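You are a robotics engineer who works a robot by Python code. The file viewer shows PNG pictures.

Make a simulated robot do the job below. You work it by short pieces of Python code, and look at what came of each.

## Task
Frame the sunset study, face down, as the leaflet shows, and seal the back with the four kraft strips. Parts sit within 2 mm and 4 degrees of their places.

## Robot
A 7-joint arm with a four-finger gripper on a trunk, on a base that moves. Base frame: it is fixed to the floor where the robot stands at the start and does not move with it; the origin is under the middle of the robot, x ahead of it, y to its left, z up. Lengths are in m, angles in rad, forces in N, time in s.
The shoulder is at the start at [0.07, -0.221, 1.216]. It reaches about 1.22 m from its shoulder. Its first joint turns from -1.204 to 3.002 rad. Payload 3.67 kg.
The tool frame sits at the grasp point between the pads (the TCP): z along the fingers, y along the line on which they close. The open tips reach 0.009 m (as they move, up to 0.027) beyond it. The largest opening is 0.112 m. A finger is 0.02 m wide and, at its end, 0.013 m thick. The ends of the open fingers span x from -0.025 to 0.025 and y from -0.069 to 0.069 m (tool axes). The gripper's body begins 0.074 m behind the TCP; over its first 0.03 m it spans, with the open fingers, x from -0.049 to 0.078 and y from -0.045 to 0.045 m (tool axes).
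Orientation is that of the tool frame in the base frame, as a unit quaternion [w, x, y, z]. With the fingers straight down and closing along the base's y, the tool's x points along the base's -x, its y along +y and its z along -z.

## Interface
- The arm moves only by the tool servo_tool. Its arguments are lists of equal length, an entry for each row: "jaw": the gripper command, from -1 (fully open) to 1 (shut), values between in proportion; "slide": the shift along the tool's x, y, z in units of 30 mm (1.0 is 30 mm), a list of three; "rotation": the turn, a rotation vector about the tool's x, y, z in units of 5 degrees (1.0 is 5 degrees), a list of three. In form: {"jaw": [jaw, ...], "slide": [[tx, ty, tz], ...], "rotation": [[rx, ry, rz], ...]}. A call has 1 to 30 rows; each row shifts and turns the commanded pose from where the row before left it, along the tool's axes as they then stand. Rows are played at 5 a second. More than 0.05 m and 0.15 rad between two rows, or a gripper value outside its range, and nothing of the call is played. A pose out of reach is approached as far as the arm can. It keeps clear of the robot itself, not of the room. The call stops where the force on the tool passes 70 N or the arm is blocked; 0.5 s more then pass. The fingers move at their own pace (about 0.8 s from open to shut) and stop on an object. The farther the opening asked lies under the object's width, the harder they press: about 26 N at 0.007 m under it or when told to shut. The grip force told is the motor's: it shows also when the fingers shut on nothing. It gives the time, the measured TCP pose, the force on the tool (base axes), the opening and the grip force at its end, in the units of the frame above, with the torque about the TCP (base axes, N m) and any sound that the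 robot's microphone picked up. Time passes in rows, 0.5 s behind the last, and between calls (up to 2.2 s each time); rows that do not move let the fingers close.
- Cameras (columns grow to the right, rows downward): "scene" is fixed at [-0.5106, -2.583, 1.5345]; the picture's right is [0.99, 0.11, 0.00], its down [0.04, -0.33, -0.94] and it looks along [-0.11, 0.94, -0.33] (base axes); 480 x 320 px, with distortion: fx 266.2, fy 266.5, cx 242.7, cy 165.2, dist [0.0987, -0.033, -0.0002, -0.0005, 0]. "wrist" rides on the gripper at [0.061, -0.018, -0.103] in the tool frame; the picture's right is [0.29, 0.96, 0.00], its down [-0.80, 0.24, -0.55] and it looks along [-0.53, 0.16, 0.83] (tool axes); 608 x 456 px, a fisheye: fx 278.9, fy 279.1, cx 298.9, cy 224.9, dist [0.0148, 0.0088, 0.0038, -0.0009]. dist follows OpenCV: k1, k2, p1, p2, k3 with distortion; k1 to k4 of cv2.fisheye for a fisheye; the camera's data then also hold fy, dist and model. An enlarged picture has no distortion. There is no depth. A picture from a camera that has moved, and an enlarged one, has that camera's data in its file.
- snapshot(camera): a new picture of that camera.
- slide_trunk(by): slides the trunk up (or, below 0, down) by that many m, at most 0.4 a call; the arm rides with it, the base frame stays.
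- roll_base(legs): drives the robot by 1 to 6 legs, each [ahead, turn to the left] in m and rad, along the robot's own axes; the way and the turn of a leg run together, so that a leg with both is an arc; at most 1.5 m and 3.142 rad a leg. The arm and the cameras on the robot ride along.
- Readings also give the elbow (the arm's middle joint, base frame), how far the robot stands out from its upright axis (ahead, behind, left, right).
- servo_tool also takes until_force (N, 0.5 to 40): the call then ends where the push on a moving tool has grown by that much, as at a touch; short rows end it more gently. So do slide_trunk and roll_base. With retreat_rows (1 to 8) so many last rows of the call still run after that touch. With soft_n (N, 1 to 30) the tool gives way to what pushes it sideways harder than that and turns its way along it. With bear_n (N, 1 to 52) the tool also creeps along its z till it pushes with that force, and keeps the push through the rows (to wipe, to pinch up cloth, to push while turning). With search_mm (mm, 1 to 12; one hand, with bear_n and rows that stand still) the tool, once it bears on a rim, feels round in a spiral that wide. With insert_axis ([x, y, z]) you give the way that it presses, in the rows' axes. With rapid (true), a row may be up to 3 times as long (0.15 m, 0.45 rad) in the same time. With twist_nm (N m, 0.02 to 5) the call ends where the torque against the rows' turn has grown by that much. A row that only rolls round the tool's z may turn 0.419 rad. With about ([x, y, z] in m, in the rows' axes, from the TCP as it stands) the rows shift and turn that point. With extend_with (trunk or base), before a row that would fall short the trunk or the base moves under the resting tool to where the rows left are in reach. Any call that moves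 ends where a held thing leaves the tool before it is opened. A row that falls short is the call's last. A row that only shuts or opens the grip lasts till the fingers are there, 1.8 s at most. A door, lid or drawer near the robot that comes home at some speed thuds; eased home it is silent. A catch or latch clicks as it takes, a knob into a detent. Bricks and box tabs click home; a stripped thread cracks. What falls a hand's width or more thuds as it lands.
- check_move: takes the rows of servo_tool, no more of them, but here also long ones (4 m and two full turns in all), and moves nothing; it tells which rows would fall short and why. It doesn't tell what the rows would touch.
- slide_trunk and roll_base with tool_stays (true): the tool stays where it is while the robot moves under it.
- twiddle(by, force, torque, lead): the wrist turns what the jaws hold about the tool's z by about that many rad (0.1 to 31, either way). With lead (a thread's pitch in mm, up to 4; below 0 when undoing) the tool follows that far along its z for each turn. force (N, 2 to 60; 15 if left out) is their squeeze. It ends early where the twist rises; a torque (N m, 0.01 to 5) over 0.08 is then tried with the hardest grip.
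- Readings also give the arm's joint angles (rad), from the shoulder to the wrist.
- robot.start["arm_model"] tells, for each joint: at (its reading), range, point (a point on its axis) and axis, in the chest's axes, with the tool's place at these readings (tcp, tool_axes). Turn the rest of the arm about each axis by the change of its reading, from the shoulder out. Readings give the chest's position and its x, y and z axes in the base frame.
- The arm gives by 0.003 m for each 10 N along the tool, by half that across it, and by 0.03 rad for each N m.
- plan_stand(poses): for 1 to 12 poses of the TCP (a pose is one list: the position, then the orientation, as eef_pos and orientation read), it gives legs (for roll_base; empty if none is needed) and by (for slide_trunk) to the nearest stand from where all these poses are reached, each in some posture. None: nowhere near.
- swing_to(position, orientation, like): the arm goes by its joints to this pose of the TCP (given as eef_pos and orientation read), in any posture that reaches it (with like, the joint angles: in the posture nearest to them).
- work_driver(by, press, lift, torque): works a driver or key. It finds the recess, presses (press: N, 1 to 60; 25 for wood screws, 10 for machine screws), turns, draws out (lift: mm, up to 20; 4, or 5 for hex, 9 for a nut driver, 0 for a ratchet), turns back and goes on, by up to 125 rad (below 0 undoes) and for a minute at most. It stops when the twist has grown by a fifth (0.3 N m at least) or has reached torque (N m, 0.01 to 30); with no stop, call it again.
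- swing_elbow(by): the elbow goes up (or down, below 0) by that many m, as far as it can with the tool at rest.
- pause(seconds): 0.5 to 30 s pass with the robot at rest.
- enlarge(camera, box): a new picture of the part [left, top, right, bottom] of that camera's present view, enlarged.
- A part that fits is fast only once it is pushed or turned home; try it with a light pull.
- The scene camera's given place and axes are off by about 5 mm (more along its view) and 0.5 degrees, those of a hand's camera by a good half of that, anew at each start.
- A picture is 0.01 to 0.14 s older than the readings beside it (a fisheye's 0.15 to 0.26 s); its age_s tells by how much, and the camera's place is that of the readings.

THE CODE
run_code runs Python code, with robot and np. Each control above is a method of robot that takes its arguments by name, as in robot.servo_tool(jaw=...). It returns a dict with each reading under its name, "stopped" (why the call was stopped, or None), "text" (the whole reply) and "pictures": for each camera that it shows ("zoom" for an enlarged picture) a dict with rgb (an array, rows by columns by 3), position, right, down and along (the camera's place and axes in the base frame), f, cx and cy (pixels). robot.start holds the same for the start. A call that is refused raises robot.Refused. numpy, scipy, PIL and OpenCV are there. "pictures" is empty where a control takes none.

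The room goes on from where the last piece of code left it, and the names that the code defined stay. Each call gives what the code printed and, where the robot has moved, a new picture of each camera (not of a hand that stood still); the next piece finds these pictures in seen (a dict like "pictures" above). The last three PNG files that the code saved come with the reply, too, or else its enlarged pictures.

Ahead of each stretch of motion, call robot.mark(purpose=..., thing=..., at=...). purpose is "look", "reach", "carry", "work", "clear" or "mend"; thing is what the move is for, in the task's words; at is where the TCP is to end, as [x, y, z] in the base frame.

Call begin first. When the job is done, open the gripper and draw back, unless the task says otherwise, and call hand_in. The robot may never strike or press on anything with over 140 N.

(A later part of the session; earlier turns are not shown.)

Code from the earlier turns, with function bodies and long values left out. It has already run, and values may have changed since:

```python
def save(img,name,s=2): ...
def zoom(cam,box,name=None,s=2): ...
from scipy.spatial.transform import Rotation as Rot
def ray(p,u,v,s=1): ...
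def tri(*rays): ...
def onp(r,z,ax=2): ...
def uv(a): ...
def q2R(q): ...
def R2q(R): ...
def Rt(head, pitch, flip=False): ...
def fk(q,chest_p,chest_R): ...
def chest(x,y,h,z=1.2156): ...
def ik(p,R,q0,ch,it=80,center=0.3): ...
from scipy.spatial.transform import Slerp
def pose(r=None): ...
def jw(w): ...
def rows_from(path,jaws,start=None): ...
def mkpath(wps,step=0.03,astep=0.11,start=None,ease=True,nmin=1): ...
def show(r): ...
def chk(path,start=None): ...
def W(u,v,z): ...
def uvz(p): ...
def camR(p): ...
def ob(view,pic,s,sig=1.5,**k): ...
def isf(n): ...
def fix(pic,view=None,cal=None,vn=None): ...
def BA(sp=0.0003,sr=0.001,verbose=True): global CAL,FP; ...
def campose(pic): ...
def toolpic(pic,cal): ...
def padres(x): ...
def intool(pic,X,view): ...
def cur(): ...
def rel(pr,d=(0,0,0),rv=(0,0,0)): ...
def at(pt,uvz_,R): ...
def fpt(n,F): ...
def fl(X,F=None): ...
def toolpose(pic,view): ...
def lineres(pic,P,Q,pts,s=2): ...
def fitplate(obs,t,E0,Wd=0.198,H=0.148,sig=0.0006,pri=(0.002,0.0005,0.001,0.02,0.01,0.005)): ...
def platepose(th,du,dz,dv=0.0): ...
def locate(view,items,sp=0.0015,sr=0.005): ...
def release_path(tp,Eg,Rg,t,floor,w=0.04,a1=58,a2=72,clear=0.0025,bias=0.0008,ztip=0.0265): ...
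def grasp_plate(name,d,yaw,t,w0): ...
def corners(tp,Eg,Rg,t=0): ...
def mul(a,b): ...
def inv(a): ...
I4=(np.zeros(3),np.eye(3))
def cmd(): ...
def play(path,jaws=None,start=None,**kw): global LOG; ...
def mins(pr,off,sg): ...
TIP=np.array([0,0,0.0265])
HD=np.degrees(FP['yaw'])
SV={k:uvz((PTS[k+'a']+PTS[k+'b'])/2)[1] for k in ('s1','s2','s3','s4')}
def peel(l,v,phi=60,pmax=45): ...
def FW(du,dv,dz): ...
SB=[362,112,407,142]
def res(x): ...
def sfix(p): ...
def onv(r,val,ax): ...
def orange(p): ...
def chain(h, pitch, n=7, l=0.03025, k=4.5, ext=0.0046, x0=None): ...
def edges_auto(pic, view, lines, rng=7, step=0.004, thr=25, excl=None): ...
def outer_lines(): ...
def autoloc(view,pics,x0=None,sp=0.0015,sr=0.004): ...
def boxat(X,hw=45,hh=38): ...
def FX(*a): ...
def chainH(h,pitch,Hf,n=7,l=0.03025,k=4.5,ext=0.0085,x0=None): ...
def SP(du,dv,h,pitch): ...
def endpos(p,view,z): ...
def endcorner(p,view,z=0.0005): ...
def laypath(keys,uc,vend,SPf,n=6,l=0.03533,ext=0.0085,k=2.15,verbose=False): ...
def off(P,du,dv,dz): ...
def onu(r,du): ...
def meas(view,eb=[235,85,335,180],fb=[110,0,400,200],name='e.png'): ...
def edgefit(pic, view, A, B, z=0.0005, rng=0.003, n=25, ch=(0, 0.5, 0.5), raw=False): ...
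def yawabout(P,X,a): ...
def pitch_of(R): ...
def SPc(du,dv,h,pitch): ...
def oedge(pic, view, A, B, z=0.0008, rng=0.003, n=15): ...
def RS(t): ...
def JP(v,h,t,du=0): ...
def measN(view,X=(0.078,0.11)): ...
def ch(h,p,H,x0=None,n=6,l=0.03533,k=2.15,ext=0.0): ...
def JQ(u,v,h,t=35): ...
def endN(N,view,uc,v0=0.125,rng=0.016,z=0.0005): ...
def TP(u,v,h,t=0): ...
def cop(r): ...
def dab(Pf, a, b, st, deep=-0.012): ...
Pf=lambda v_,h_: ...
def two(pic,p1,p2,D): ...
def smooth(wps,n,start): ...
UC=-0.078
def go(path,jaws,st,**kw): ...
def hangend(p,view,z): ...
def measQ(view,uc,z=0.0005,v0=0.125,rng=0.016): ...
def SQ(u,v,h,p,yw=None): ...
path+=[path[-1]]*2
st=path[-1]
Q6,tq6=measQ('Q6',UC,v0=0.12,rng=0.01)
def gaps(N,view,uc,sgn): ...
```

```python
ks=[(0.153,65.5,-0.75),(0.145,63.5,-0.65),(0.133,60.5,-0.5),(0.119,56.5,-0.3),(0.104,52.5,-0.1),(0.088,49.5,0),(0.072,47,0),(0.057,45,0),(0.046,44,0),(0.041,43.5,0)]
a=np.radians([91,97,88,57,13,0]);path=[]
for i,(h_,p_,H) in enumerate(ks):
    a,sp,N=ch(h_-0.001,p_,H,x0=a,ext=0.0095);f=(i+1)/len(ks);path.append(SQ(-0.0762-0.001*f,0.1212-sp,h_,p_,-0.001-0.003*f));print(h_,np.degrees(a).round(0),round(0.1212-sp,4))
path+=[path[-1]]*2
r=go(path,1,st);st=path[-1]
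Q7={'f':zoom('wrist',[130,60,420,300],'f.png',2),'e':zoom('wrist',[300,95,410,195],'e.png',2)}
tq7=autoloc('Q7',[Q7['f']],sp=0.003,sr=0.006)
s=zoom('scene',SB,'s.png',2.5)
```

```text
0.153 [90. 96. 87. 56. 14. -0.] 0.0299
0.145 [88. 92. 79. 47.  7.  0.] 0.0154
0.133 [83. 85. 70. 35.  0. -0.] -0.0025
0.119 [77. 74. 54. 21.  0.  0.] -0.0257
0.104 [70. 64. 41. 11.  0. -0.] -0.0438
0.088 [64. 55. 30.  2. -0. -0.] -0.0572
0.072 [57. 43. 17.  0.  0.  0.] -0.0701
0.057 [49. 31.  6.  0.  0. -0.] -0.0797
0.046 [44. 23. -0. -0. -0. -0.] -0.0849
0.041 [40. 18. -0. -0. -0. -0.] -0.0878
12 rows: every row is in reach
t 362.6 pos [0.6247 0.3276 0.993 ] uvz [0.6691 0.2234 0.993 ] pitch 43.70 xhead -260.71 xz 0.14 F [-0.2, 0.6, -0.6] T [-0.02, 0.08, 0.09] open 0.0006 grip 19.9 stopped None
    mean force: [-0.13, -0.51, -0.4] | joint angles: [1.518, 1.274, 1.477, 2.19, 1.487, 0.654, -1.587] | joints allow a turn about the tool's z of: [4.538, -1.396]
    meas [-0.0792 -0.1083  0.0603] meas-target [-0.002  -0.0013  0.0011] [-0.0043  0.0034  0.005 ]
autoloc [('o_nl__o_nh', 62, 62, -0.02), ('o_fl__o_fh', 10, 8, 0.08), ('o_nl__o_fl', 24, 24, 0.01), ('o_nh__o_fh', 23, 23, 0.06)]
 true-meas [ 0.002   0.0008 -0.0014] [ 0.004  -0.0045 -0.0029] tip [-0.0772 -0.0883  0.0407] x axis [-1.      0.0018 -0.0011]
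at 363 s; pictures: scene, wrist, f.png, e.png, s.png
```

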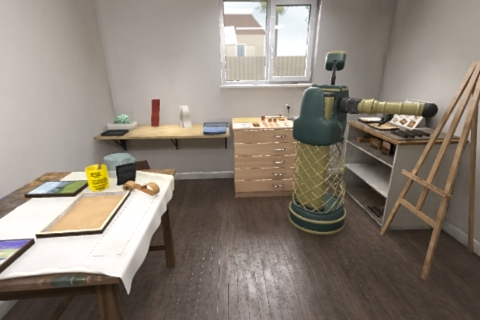

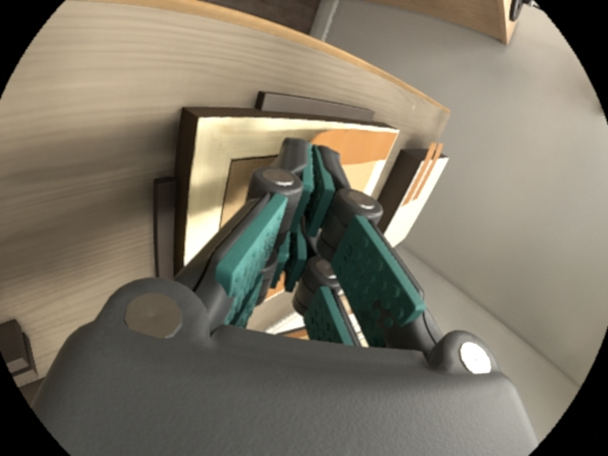

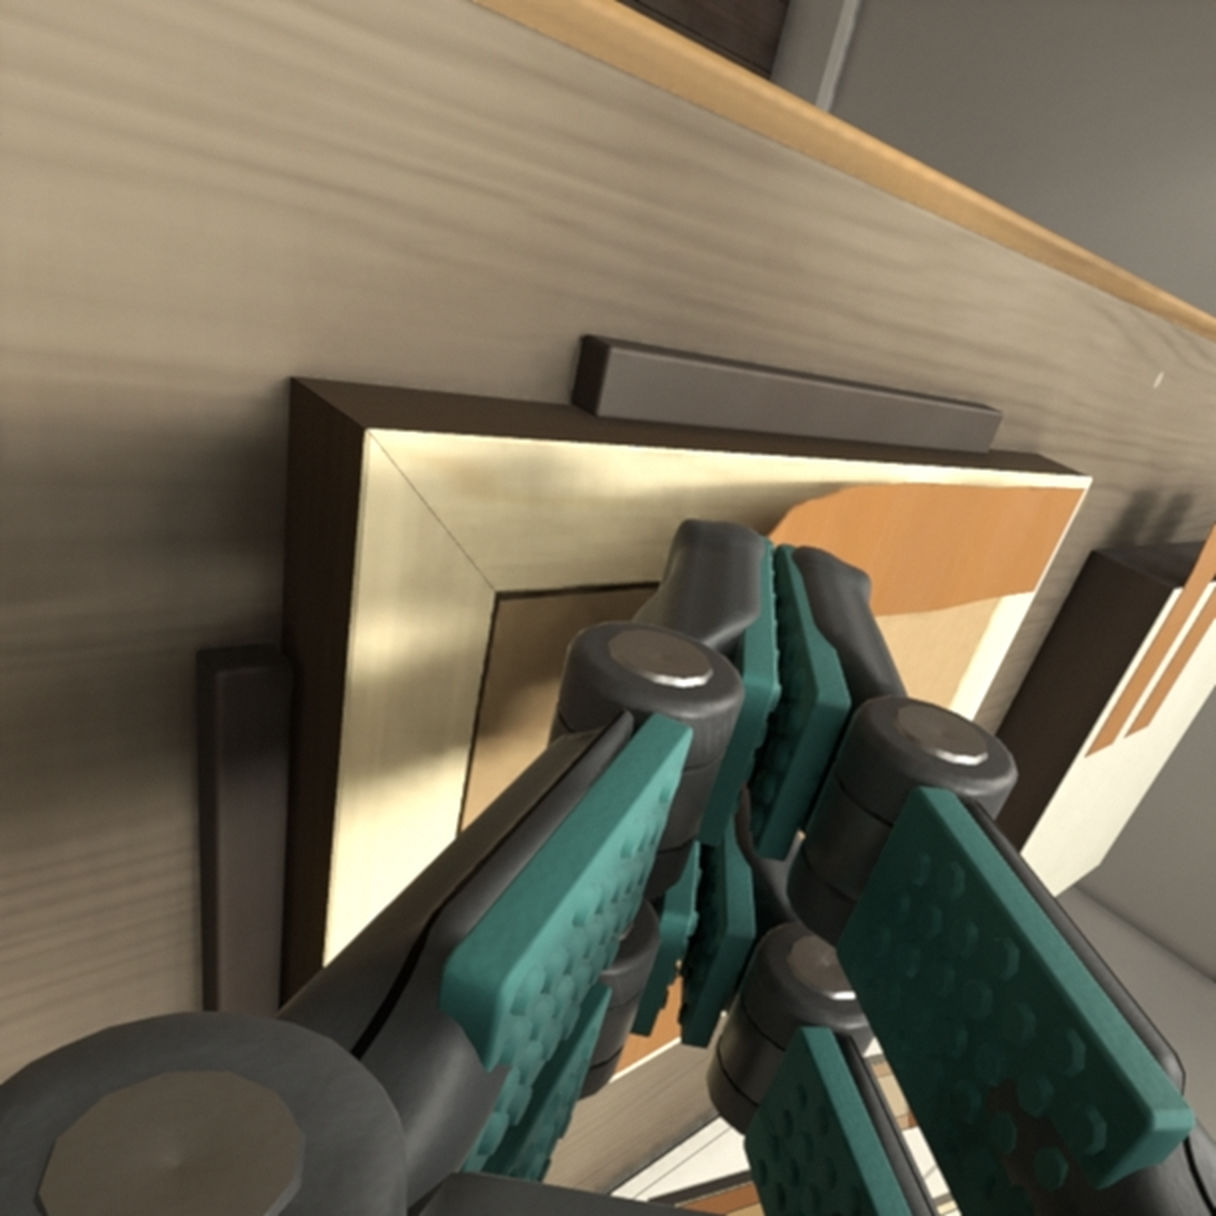

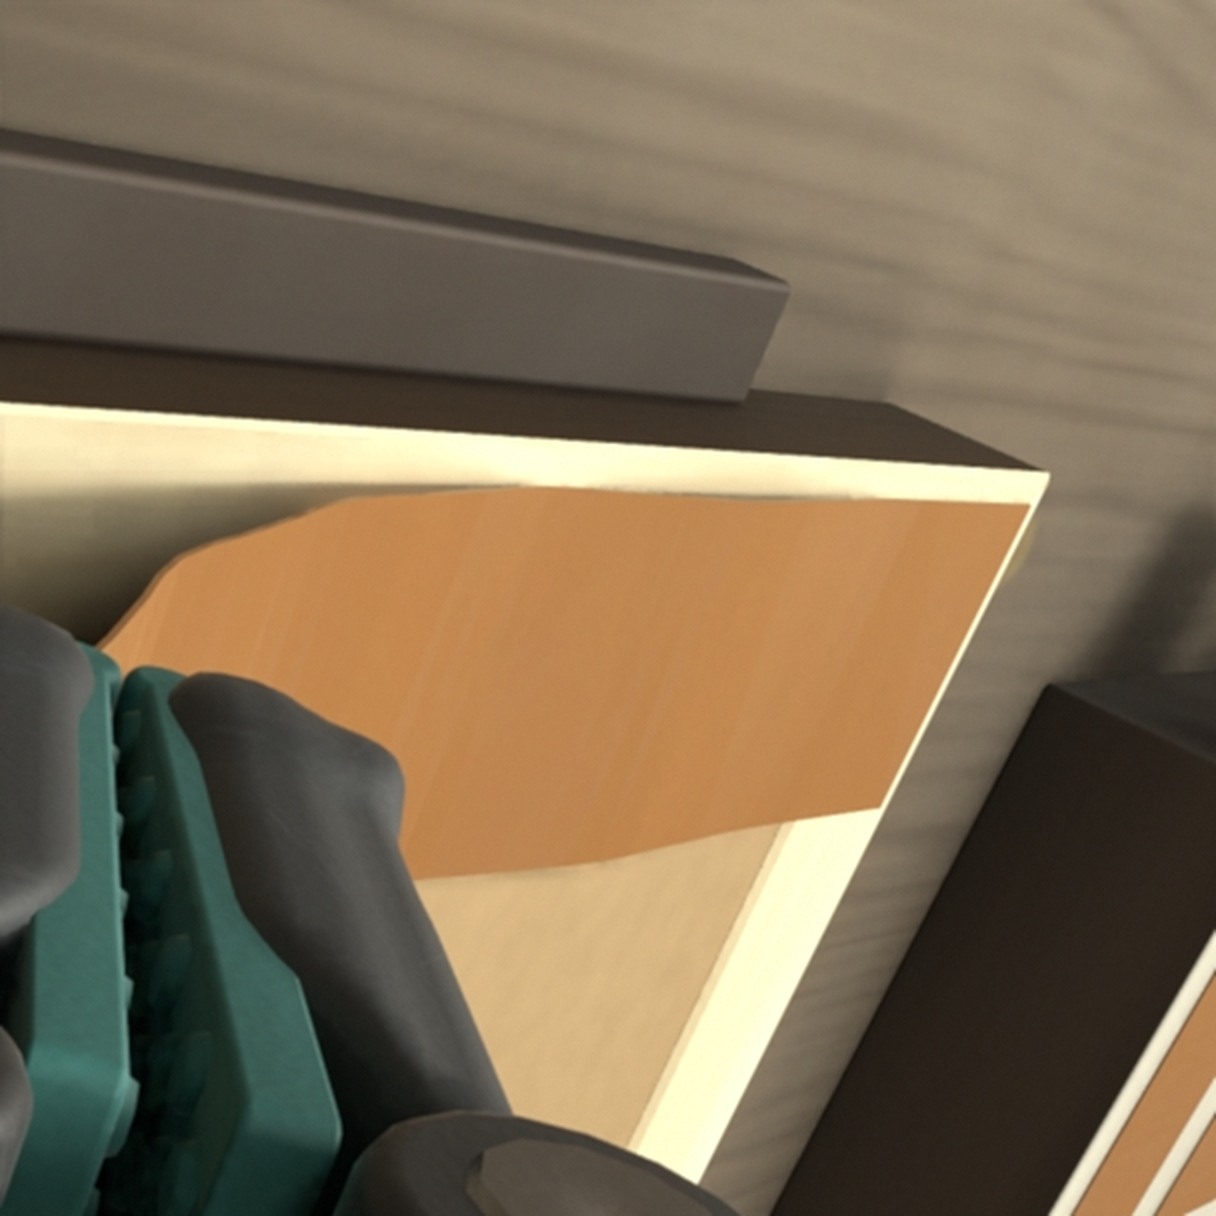

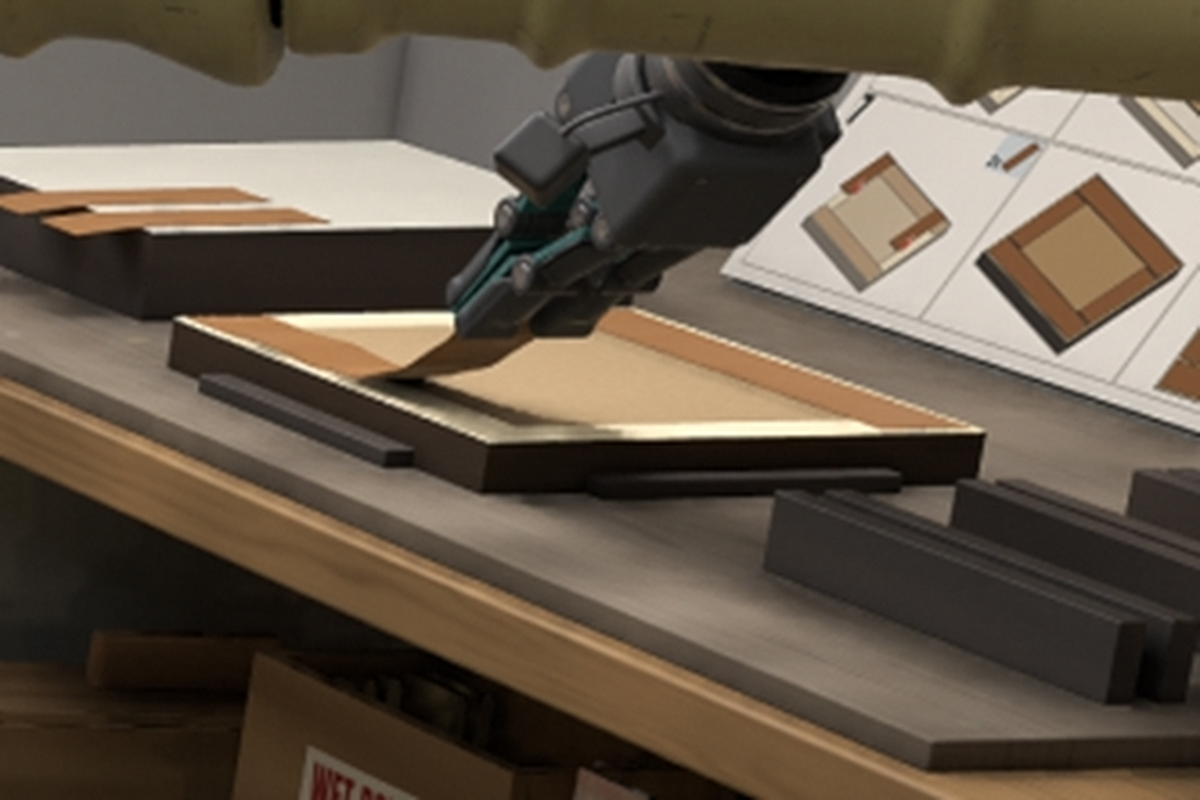

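```python
robot.mark(purpose='clear',thing='second long kraft strip',at=[float(x) for x in off(st,0,-0.042,-0.012)[0]])
path=[st,off(st,0,-0.001,-0.002),off(st,0,-0.005,-0.006),off(st,0,-0.013,-0.011),off(st,0,-0.023,-0.014),off(st,0,-0.033,-0.015),off(st,0,-0.040,-0.014),off(st,0,-0.042,-0.012)]
r=play(path,jw(0.016),start=st);st=path[-1]
s=zoom('scene',SB,'s0.png',2.5)
Pf=lambda v_,h_:TP(-0.082,v_,h_,-0.3)
robot.mark(purpose='reach',thing='second long kraft strip',at=[float(x) for x in Pf(-0.087,0.005)[0]])
Rm=Slerp([0,1],Rot.from_matrix([st[1],RS(0)]))(0.5).as_matrix()
path=mkpath([at(TIP,FW(-0.08,-0.11,0.035),Rm),Pf(-0.087,0.012),Pf(-0.087,0.006)],step=0.008,astep=0.125,start=st)
path+=[path[-1]]
r=go(path,1,st);st=path[-1]
P0={'c':zoom('wrist',[150,0,420,220],'c.png',2),'d':zoom('wrist',[330,60,560,330])}
t0=autoloc('P0',[P0['c'],P0['d']],sp=0.003,sr=0.006)
print(oedge(P0['c'],'P0',(-0.096,-0.06),(-0.096,0.0),n=4).round(4)[:,:2].T)
s=zoom('scene',SB,'s.png',2.5)
```

```text
t 364.9 pos [0.6321 0.2845 0.9811] uvz [0.6695 0.1796 0.9811] pitch 43.65 xhead -260.70 xz 0.14 F [0.4, 0.1, 0.0] T [-0.02, 0.04, -0.02] open 0.016 grip 0.0 stopped None
    joint angles: [1.508, 1.363, 1.454, 2.22, 1.536, 0.632, -1.682] | joints allow a turn about the tool's z of: [4.538, -1.222]
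    meas [-0.0778 -0.1494  0.0482] meas-target [-0.0005 -0.0004  0.0009] [-0.0024  0.0022  0.0064]
18 rows: every row is in reach
t 368.6 pos [0.6164 0.3446 0.9657] uvz [0.6636 0.2415 0.9657] pitch 89.84 xhead 9.49 xz -0.16 F [-0.3, 0.9, 0.2] T [-0.02, 0.01, 0.0] open 0.0 grip 21.4 stopped None
    joint angles: [1.587, 0.906, 1.489, 1.988, 1.552, 1.506, 0.148] | joints allow a turn about the tool's z of: [2.793, -3.142]
    meas [-0.084  -0.0875  0.0332] meas-target [-0.002  -0.0007  0.0007] [0.0021 0.0005 0.0032]
autoloc [('o_nl__o_nh', 26, 26, -0.0), ('o_fl__o_fh', 31, 31, 0.01), ('o_nl__o_fl', 24, 24, -0.06)]
 true-meas [ 0.0016 -0.001  -0.0003] [-0.0031 -0.0014 -0.0021] tip [-0.0824 -0.0887  0.0064] x axis [-0.0011  1.     -0.0062]
[[-0.0962 -0.0962 -0.0963 -0.0964]
 [-0.06   -0.04   -0.02    0.    ]]
at 369 s; pictures: scene, wrist, s0.png, c.png, s.png
```

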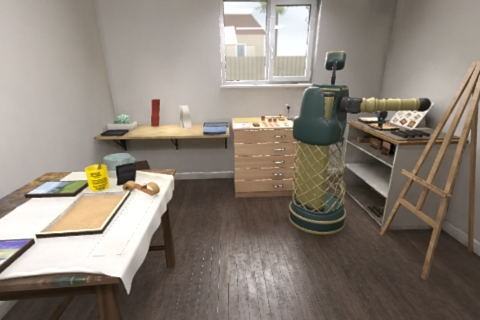

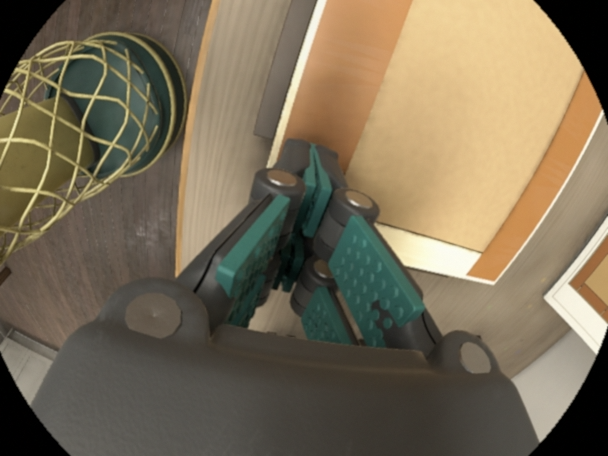

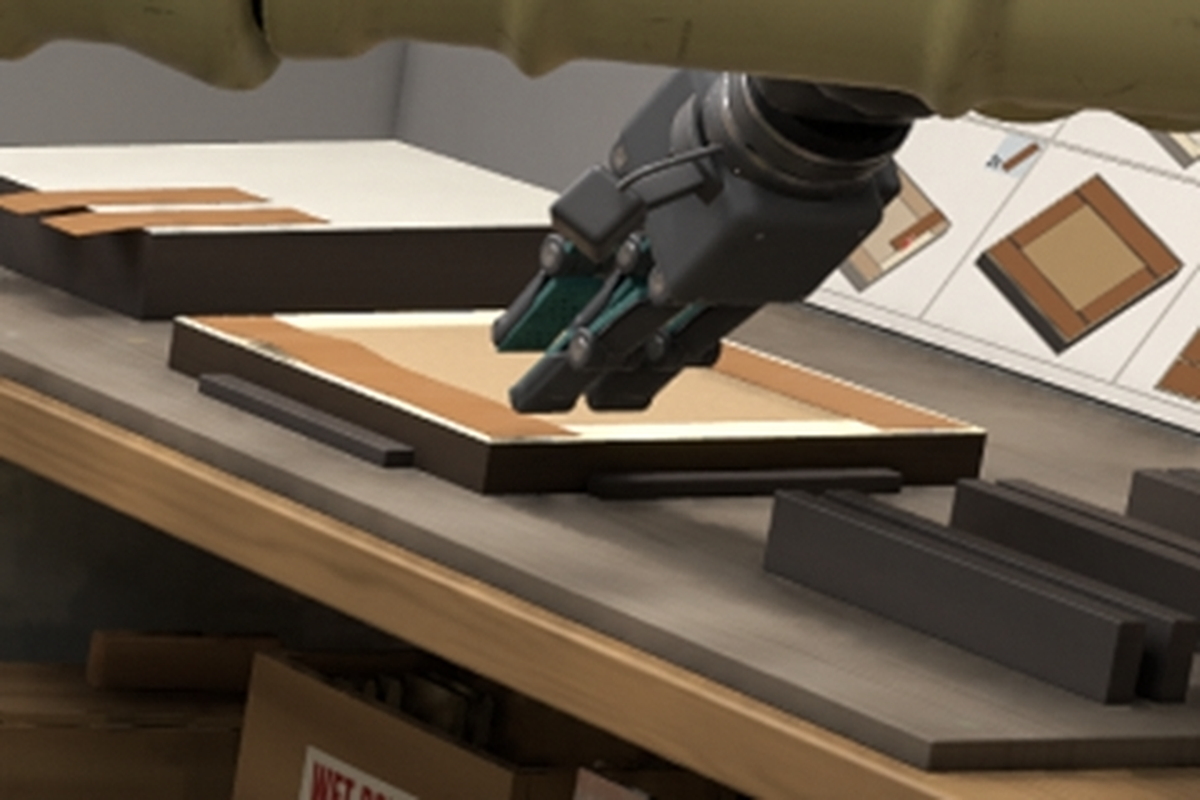

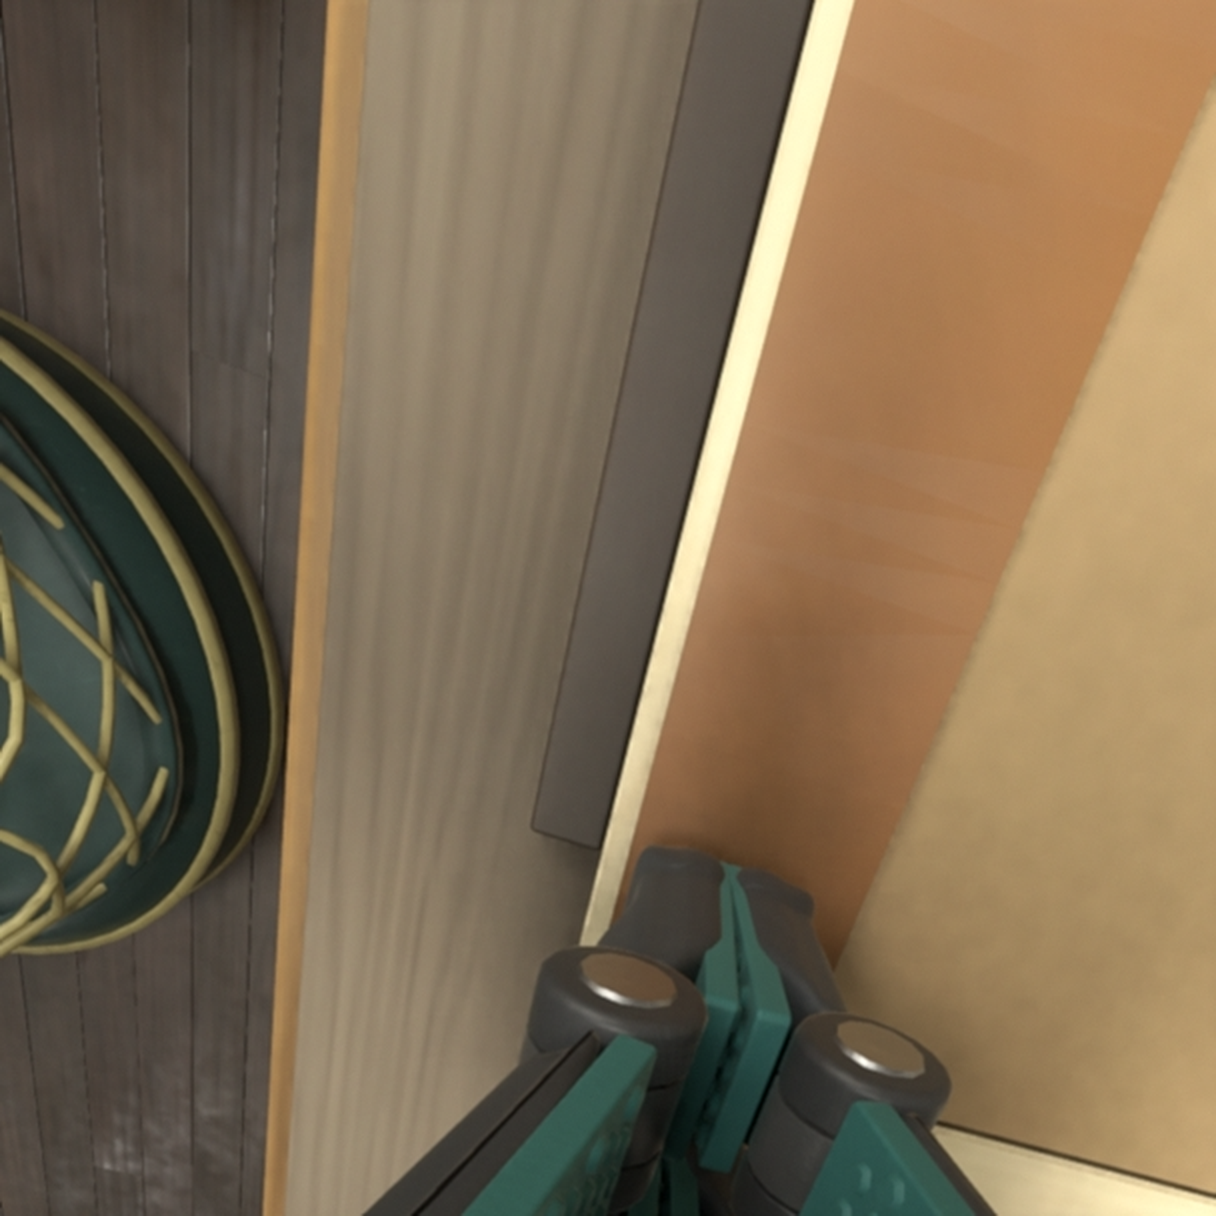

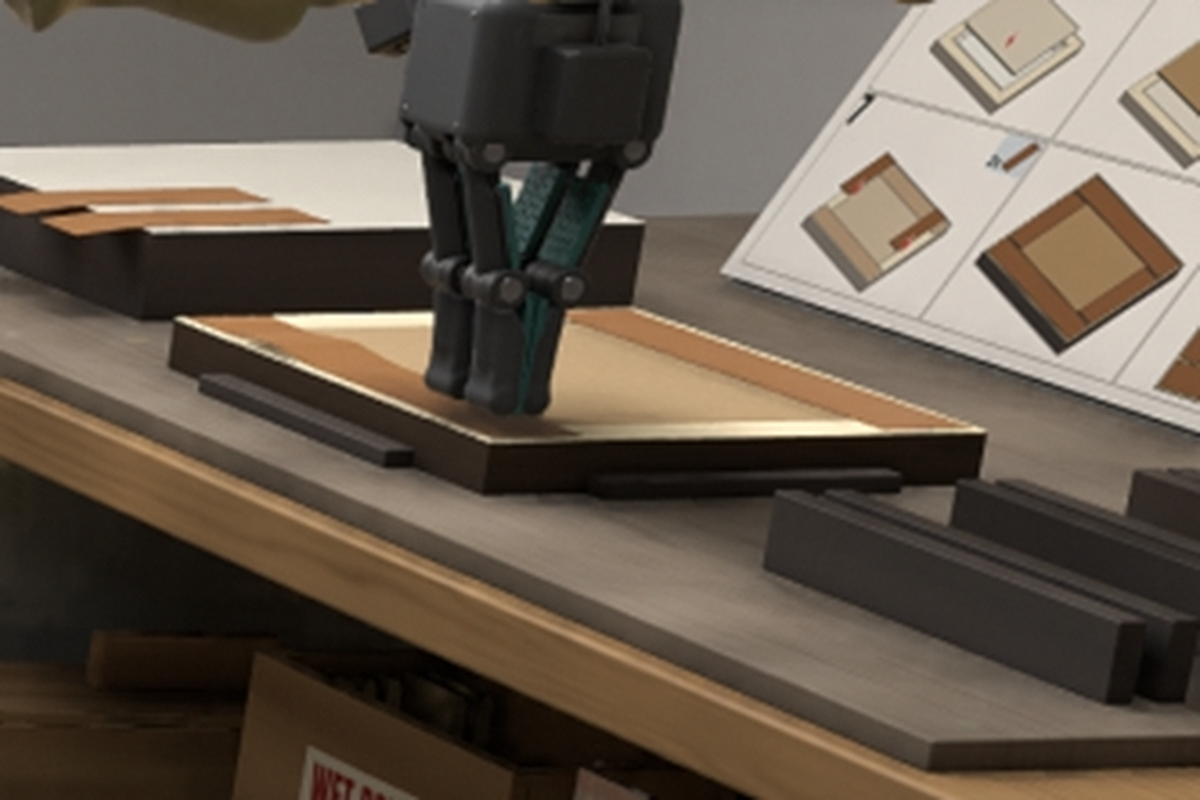

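```python
Pf=lambda v_,h_:TP(-0.082,v_,h_,-0.1)
robot.mark(purpose='work',thing='second long kraft strip',at=[float(x) for x in Pf(-0.086,0.001)[0]])
path=[Pf(-0.086,h_) for h_ in (0.003,0.0005,-0.0015,-0.005,-0.009,-0.011,-0.011,-0.011)]
r=play(path,1,start=st);st=path[-1];cop(r)
robot.mark(purpose='work',thing='second long kraft strip',at=[float(x) for x in Pf(-0.018,0.001)[0]])
st=dab(Pf,-0.086,-0.018,st,-0.011)
s=zoom('scene',SB,'s.png',2.5)
```

```text
t 370.3 pos [0.6157 0.3463 0.96  ] uvz [0.6632 0.2433 0.96  ] pitch 89.84 xhead 9.49 xz -0.01 F [-0.4, -1.9, 23.1] T [-0.08, -0.03, 0.02] open 0.0 grip 19.2 stopped None
    mean force: [-0.32, -2.49, 22.25] | joint angles: [1.574, 0.902, 1.492, 1.984, 1.541, 1.501, 0.148] | joints allow a turn about the tool's z of: [2.793, -3.142]
    meas [-0.0836 -0.0872  0.0259] meas-target [-0.0016 -0.0013  0.0104] [ 0.0021 -0.0035  0.004 ]
  F [-0.699  -1.8115 23.1   ] cop du 0.0015 dv -0.0015 []
t 373.0 pos [0.6041 0.4138 0.9585] uvz [0.6626 0.3118 0.9585] pitch 90.00 xhead 9.49 xz 0.00 F [-0.5, -1.5, 22.1] T [-0.07, -0.01, 0.03] open 0.0 grip 19.1 stopped None
    mean force: [-0.5, -1.98, 22.33] | joint angles: [1.571, 0.77, 1.496, 1.868, 1.548, 1.499, 0.166] | joints allow a turn about the tool's z of: [2.793, -3.142]
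    meas [-0.0843 -0.0185  0.0267] meas-target [-0.0023 -0.0006  0.0112] [ 0.0031 -0.0019  0.005 ]
  F [-0.7337 -1.4006 22.1   ] cop du 0.0008 dv -0.0015 []
at 373 s; pictures: scene, wrist, s.png
```

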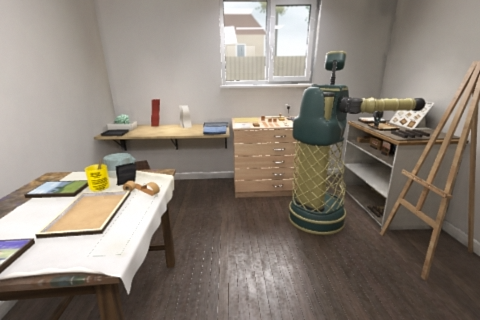

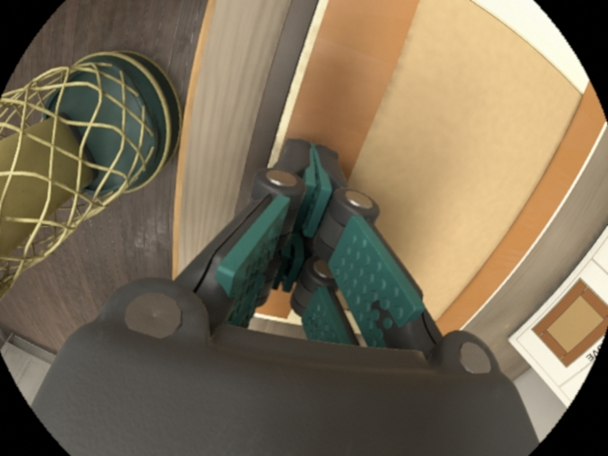

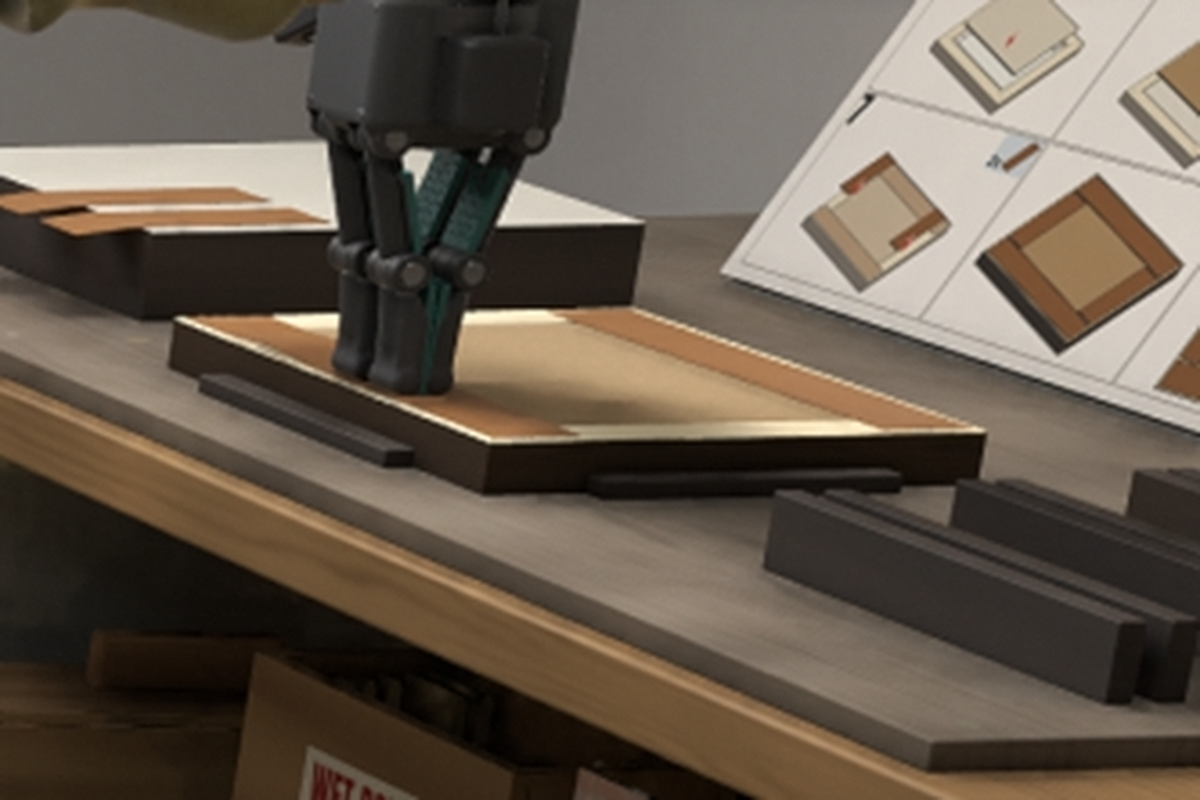

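```python
robot.mark(purpose='work',thing='second long kraft strip',at=[float(x) for x in Pf(0.051,0.001)[0]])
st=dab(Pf,-0.018,0.051,st,-0.011)
s=zoom('scene',SB,'s0.png',2.5)
def flat_ok(s,pts):
    im=s['rgb'].astype(float);c=(im[...,0]-im[...,1])/(im[...,0]+im[...,1]+1);v=[round(float(c[int(y/2.5),int(x/2.5)]),3) for x,y in pts];print(v);return min(v)>0.14
if flat_ok(s,[(515,425),(240,322)]):
    robot.mark(purpose='work',thing='second long kraft strip',at=[float(x) for x in Pf(0.09,0.001)[0]])
    st=dab(Pf,0.051,0.09,st,-0.011)
    s=zoom('scene',SB,'s.png',2.5)
    P1={'c':zoom('wrist',[150,0,420,220]),'d':zoom('wrist',[330,60,560,330]),'e':zoom('wrist',[245,85,370,190],'e.png',2)}
    t1=autoloc('P1',[P1['c'],P1['d']],sp=0.003,sr=0.006)
    edgefit(P1['e'],'P1',(-0.094,0.125),(-0.062,0.125),rng=0.0016,z=-0.0007);edgefit(P1['e'],'P1',(-0.094,0.121),(-0.062,0.121),rng=0.0025)
    edgefit(P1['e'],'P1',(-0.1,0.112),(-0.1,0.123),rng=0.0016,z=-0.0007);edgefit(P1['e'],'P1',(-0.096,0.116),(-0.096,0.120),rng=0.002)
```

```text
t 375.7 pos [0.5928 0.4813 0.9592] uvz [0.6622 0.3802 0.9592] pitch 89.84 xhead 9.41 xz -0.01 F [4.0, -2.5, 21.0] T [-0.09, -0.12, 0.08] open 0.0 grip 18.7 stopped None
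    mean force: [3.19, -0.89, 21.5] | joint angles: [1.576, 0.637, 1.494, 1.737, 1.56, 1.499, 0.166] | joints allow a turn about the tool's z of: [2.793, -3.142]
    meas [-0.0839  0.0512  0.026 ] meas-target [-0.0019  0.0002  0.0105] [ 0.0027 -0.0041  0.0055]
  F [ 3.5482 -3.1081 21.    ] cop du 0.0005 dv -0.0012 []
[0.168, 0.174]
t 378.4 pos [0.5871 0.5189 0.9586] uvz [0.6626 0.4182 0.9586] pitch 90.00 xhead 9.49 xz 0.00 F [0.5, -0.7, 21.5] T [-0.08, -0.04, -0.01] open 0.0 grip 18.4 stopped None
    mean force: [0.98, -0.8, 20.55] | joint angles: [1.571, 0.562, 1.499, 1.653, 1.564, 1.501, 0.157] | joints allow a turn about the tool's z of: [2.793, -3.142]
    meas [-0.0836  0.0907  0.0264] meas-target [-0.0016  0.0007  0.0109] [ 0.0009 -0.0024  0.0049]
  F [ 0.3815 -0.771  21.5   ] cop du 0.0008 dv -0.0030 []
autoloc [('o_nl__o_nh', 6, 6, -0.0), ('o_nh__o_fh', 21, 21, 0.06), ('o_fl__o_fh', 31, 31, 0.0), ('o_nh__o_fh', 46, 46, -0.06)]
 true-meas [ 0.0004 -0.0017 -0.001 ] [-0.0019 -0.0003 -0.003 ] tip [-0.0831  0.089  -0.0012] x axis [-0.0019  1.     -0.0028]
  edge [-0.094   0.1249] [-0.062   0.1249] inl 25 / 25 slope 0.0006
  edge [-0.094   0.1219] [-0.062  0.122] inl 25 / 25 slope 0.0018
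  edge [-0.0999  0.112 ] [-0.0999  0.123 ] inl 25 / 25 slope 0.0000
  edge [-0.0965  0.116 ] [-0.0965  0.12  ] inl 25 / 25 slope 0.0026
at 378 s; pictures: scene, wrist, s0.png, s.png, e.png
```

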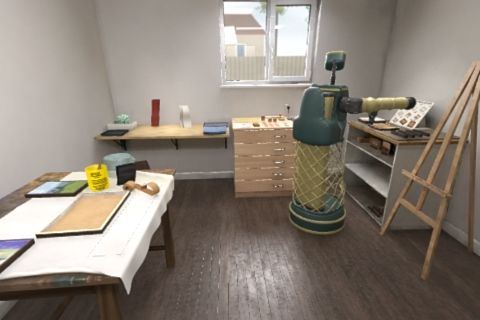

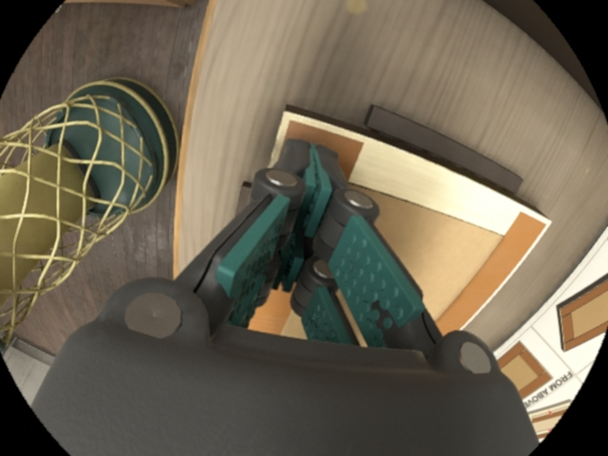

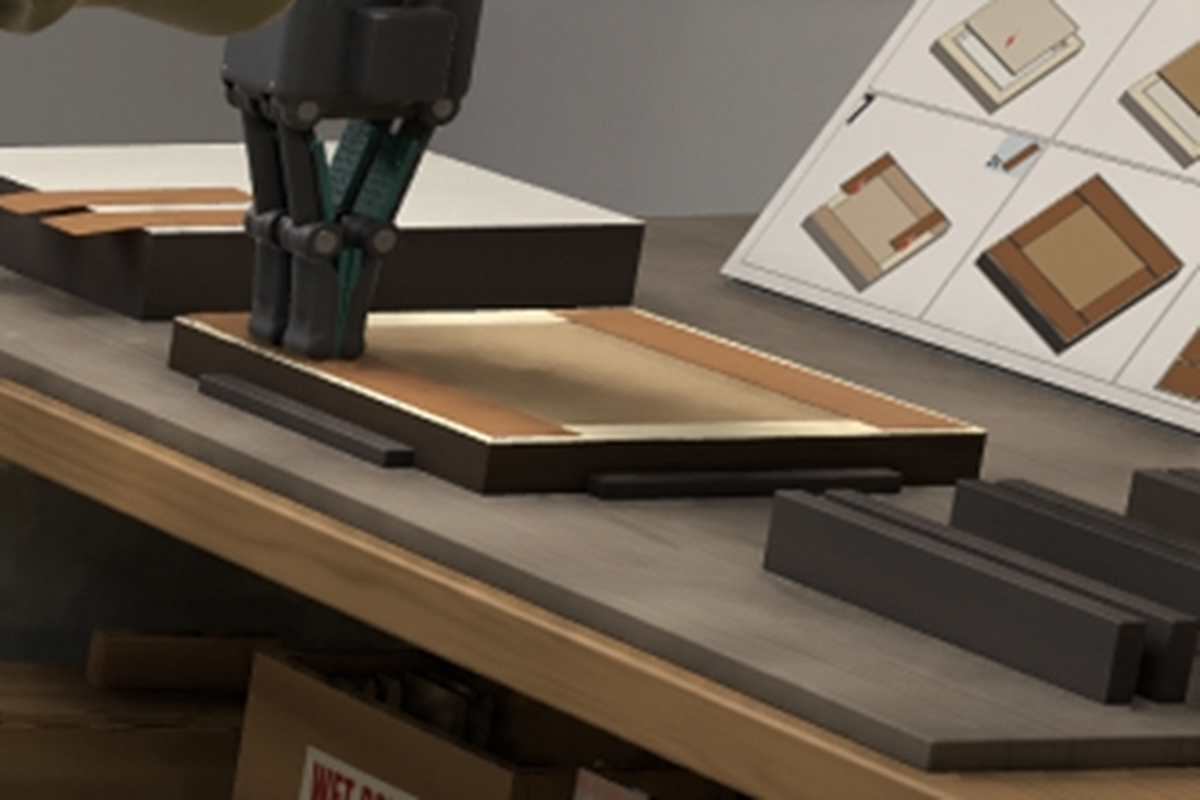

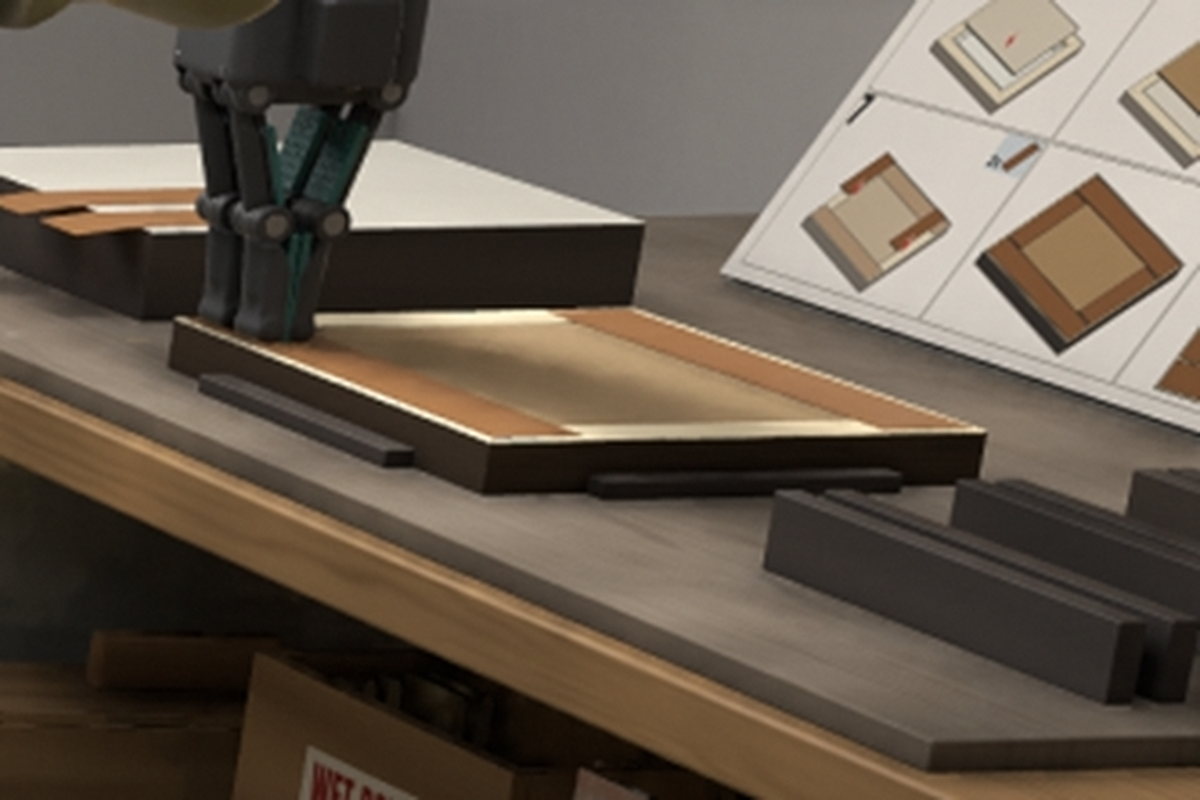

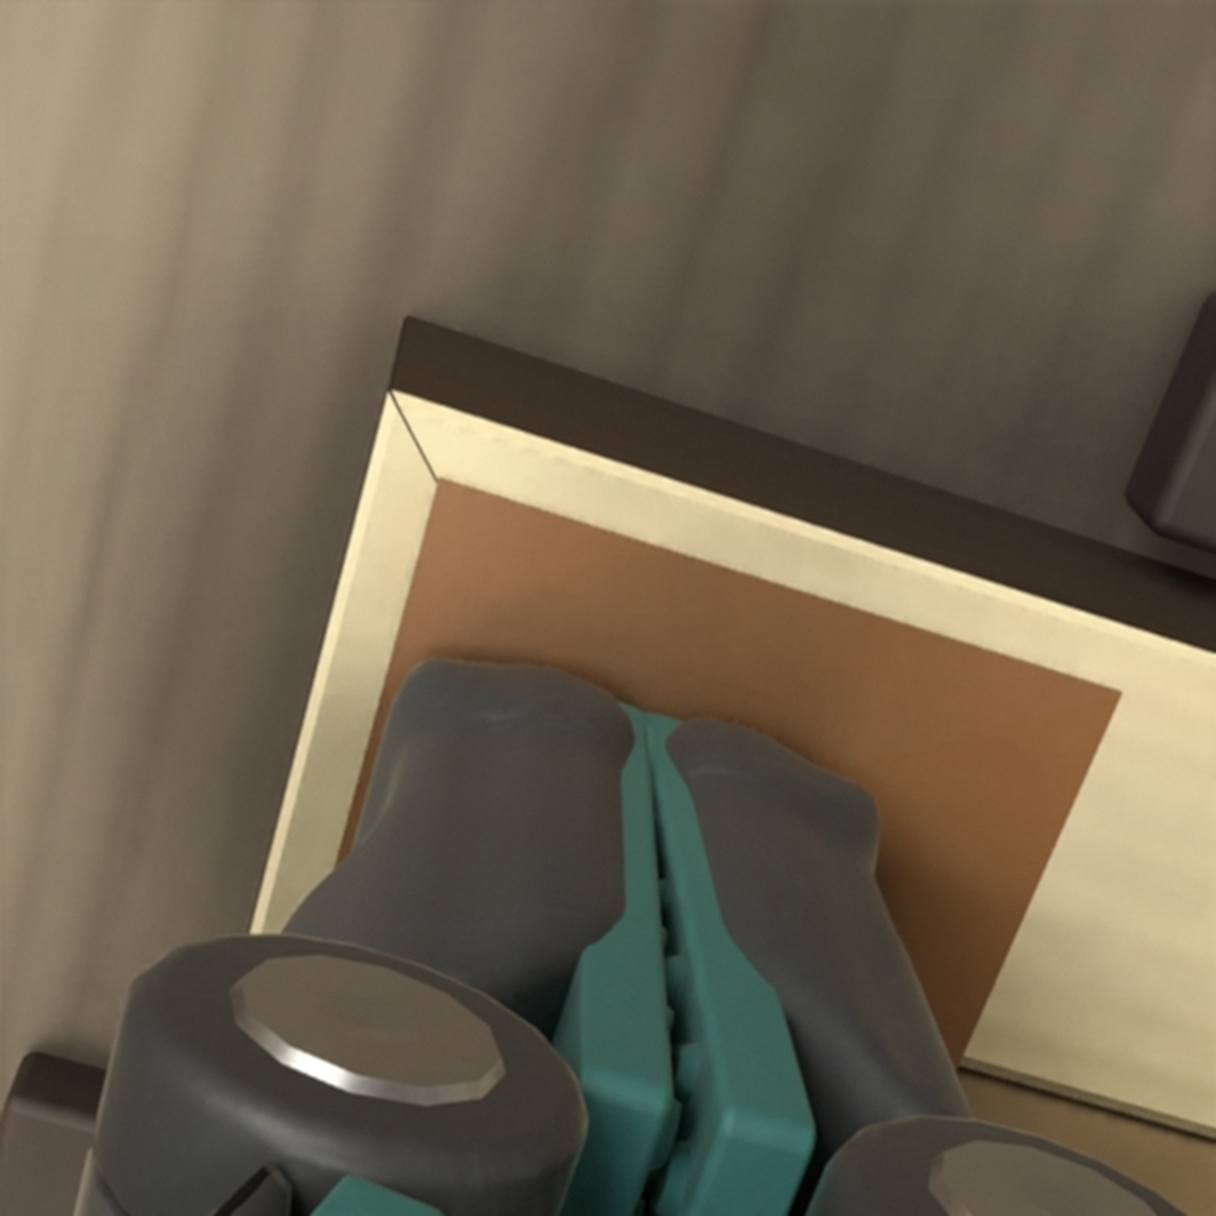

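```python
v1=SV['s1']+0.001
robot.mark(purpose='reach',thing='first short kraft strip',at=[float(x) for x in at(TIP,(0.6783,v1,0.9535),Rt(HD,8,True))[0]])
p0=[Pf(0.09,-0.003),Pf(0.09,0.008)]
path=p0+mkpath([TP(-0.084,0.10,0.028,0),at(TIP,(0.648,0.495,0.985),Rt(HD,58,True)),at(TIP,(0.632,v1-0.008,0.972),Rt(HD,25,True)),at(TIP,(0.632,v1,0.956),Rt(HD,18,True))],step=0.028,astep=0.11,start=p0[-1])
path+=[path[-1]]
r=go(path,[1,1]+[jw(0.024)]*(len(path)-2),st);st=path[-1];LOG=[(I4,cur())]
w=zoom('wrist',[215,90,400,270],'w.png',2)
s=zoom('scene',[355,108,407,142],'s.png',2.5)
```

```text
18 rows: every row is in reach
t 382.4 pos [0.5048 0.6657 0.9636] uvz [0.6049 0.5763 0.9636] pitch 18.14 xhead 9.21 xz -0.16 F [0.7, -0.3, -0.2] T [0.0, 0.0, -0.01] open 0.0237 grip 0.0 stopped None
    joint angles: [1.785, -0.058, 0.939, 1.559, 0.85, 1.78, 0.768] | joints allow a turn about the tool's z of: [2.618, -3.316]
    meas [-0.1434  0.247   0.0311] meas-target [-0.0024 -0.0004 -0.0005] [-0.0027  0.0023 -0.0005]
at 382 s; pictures: scene, wrist, w.png, s.png
```

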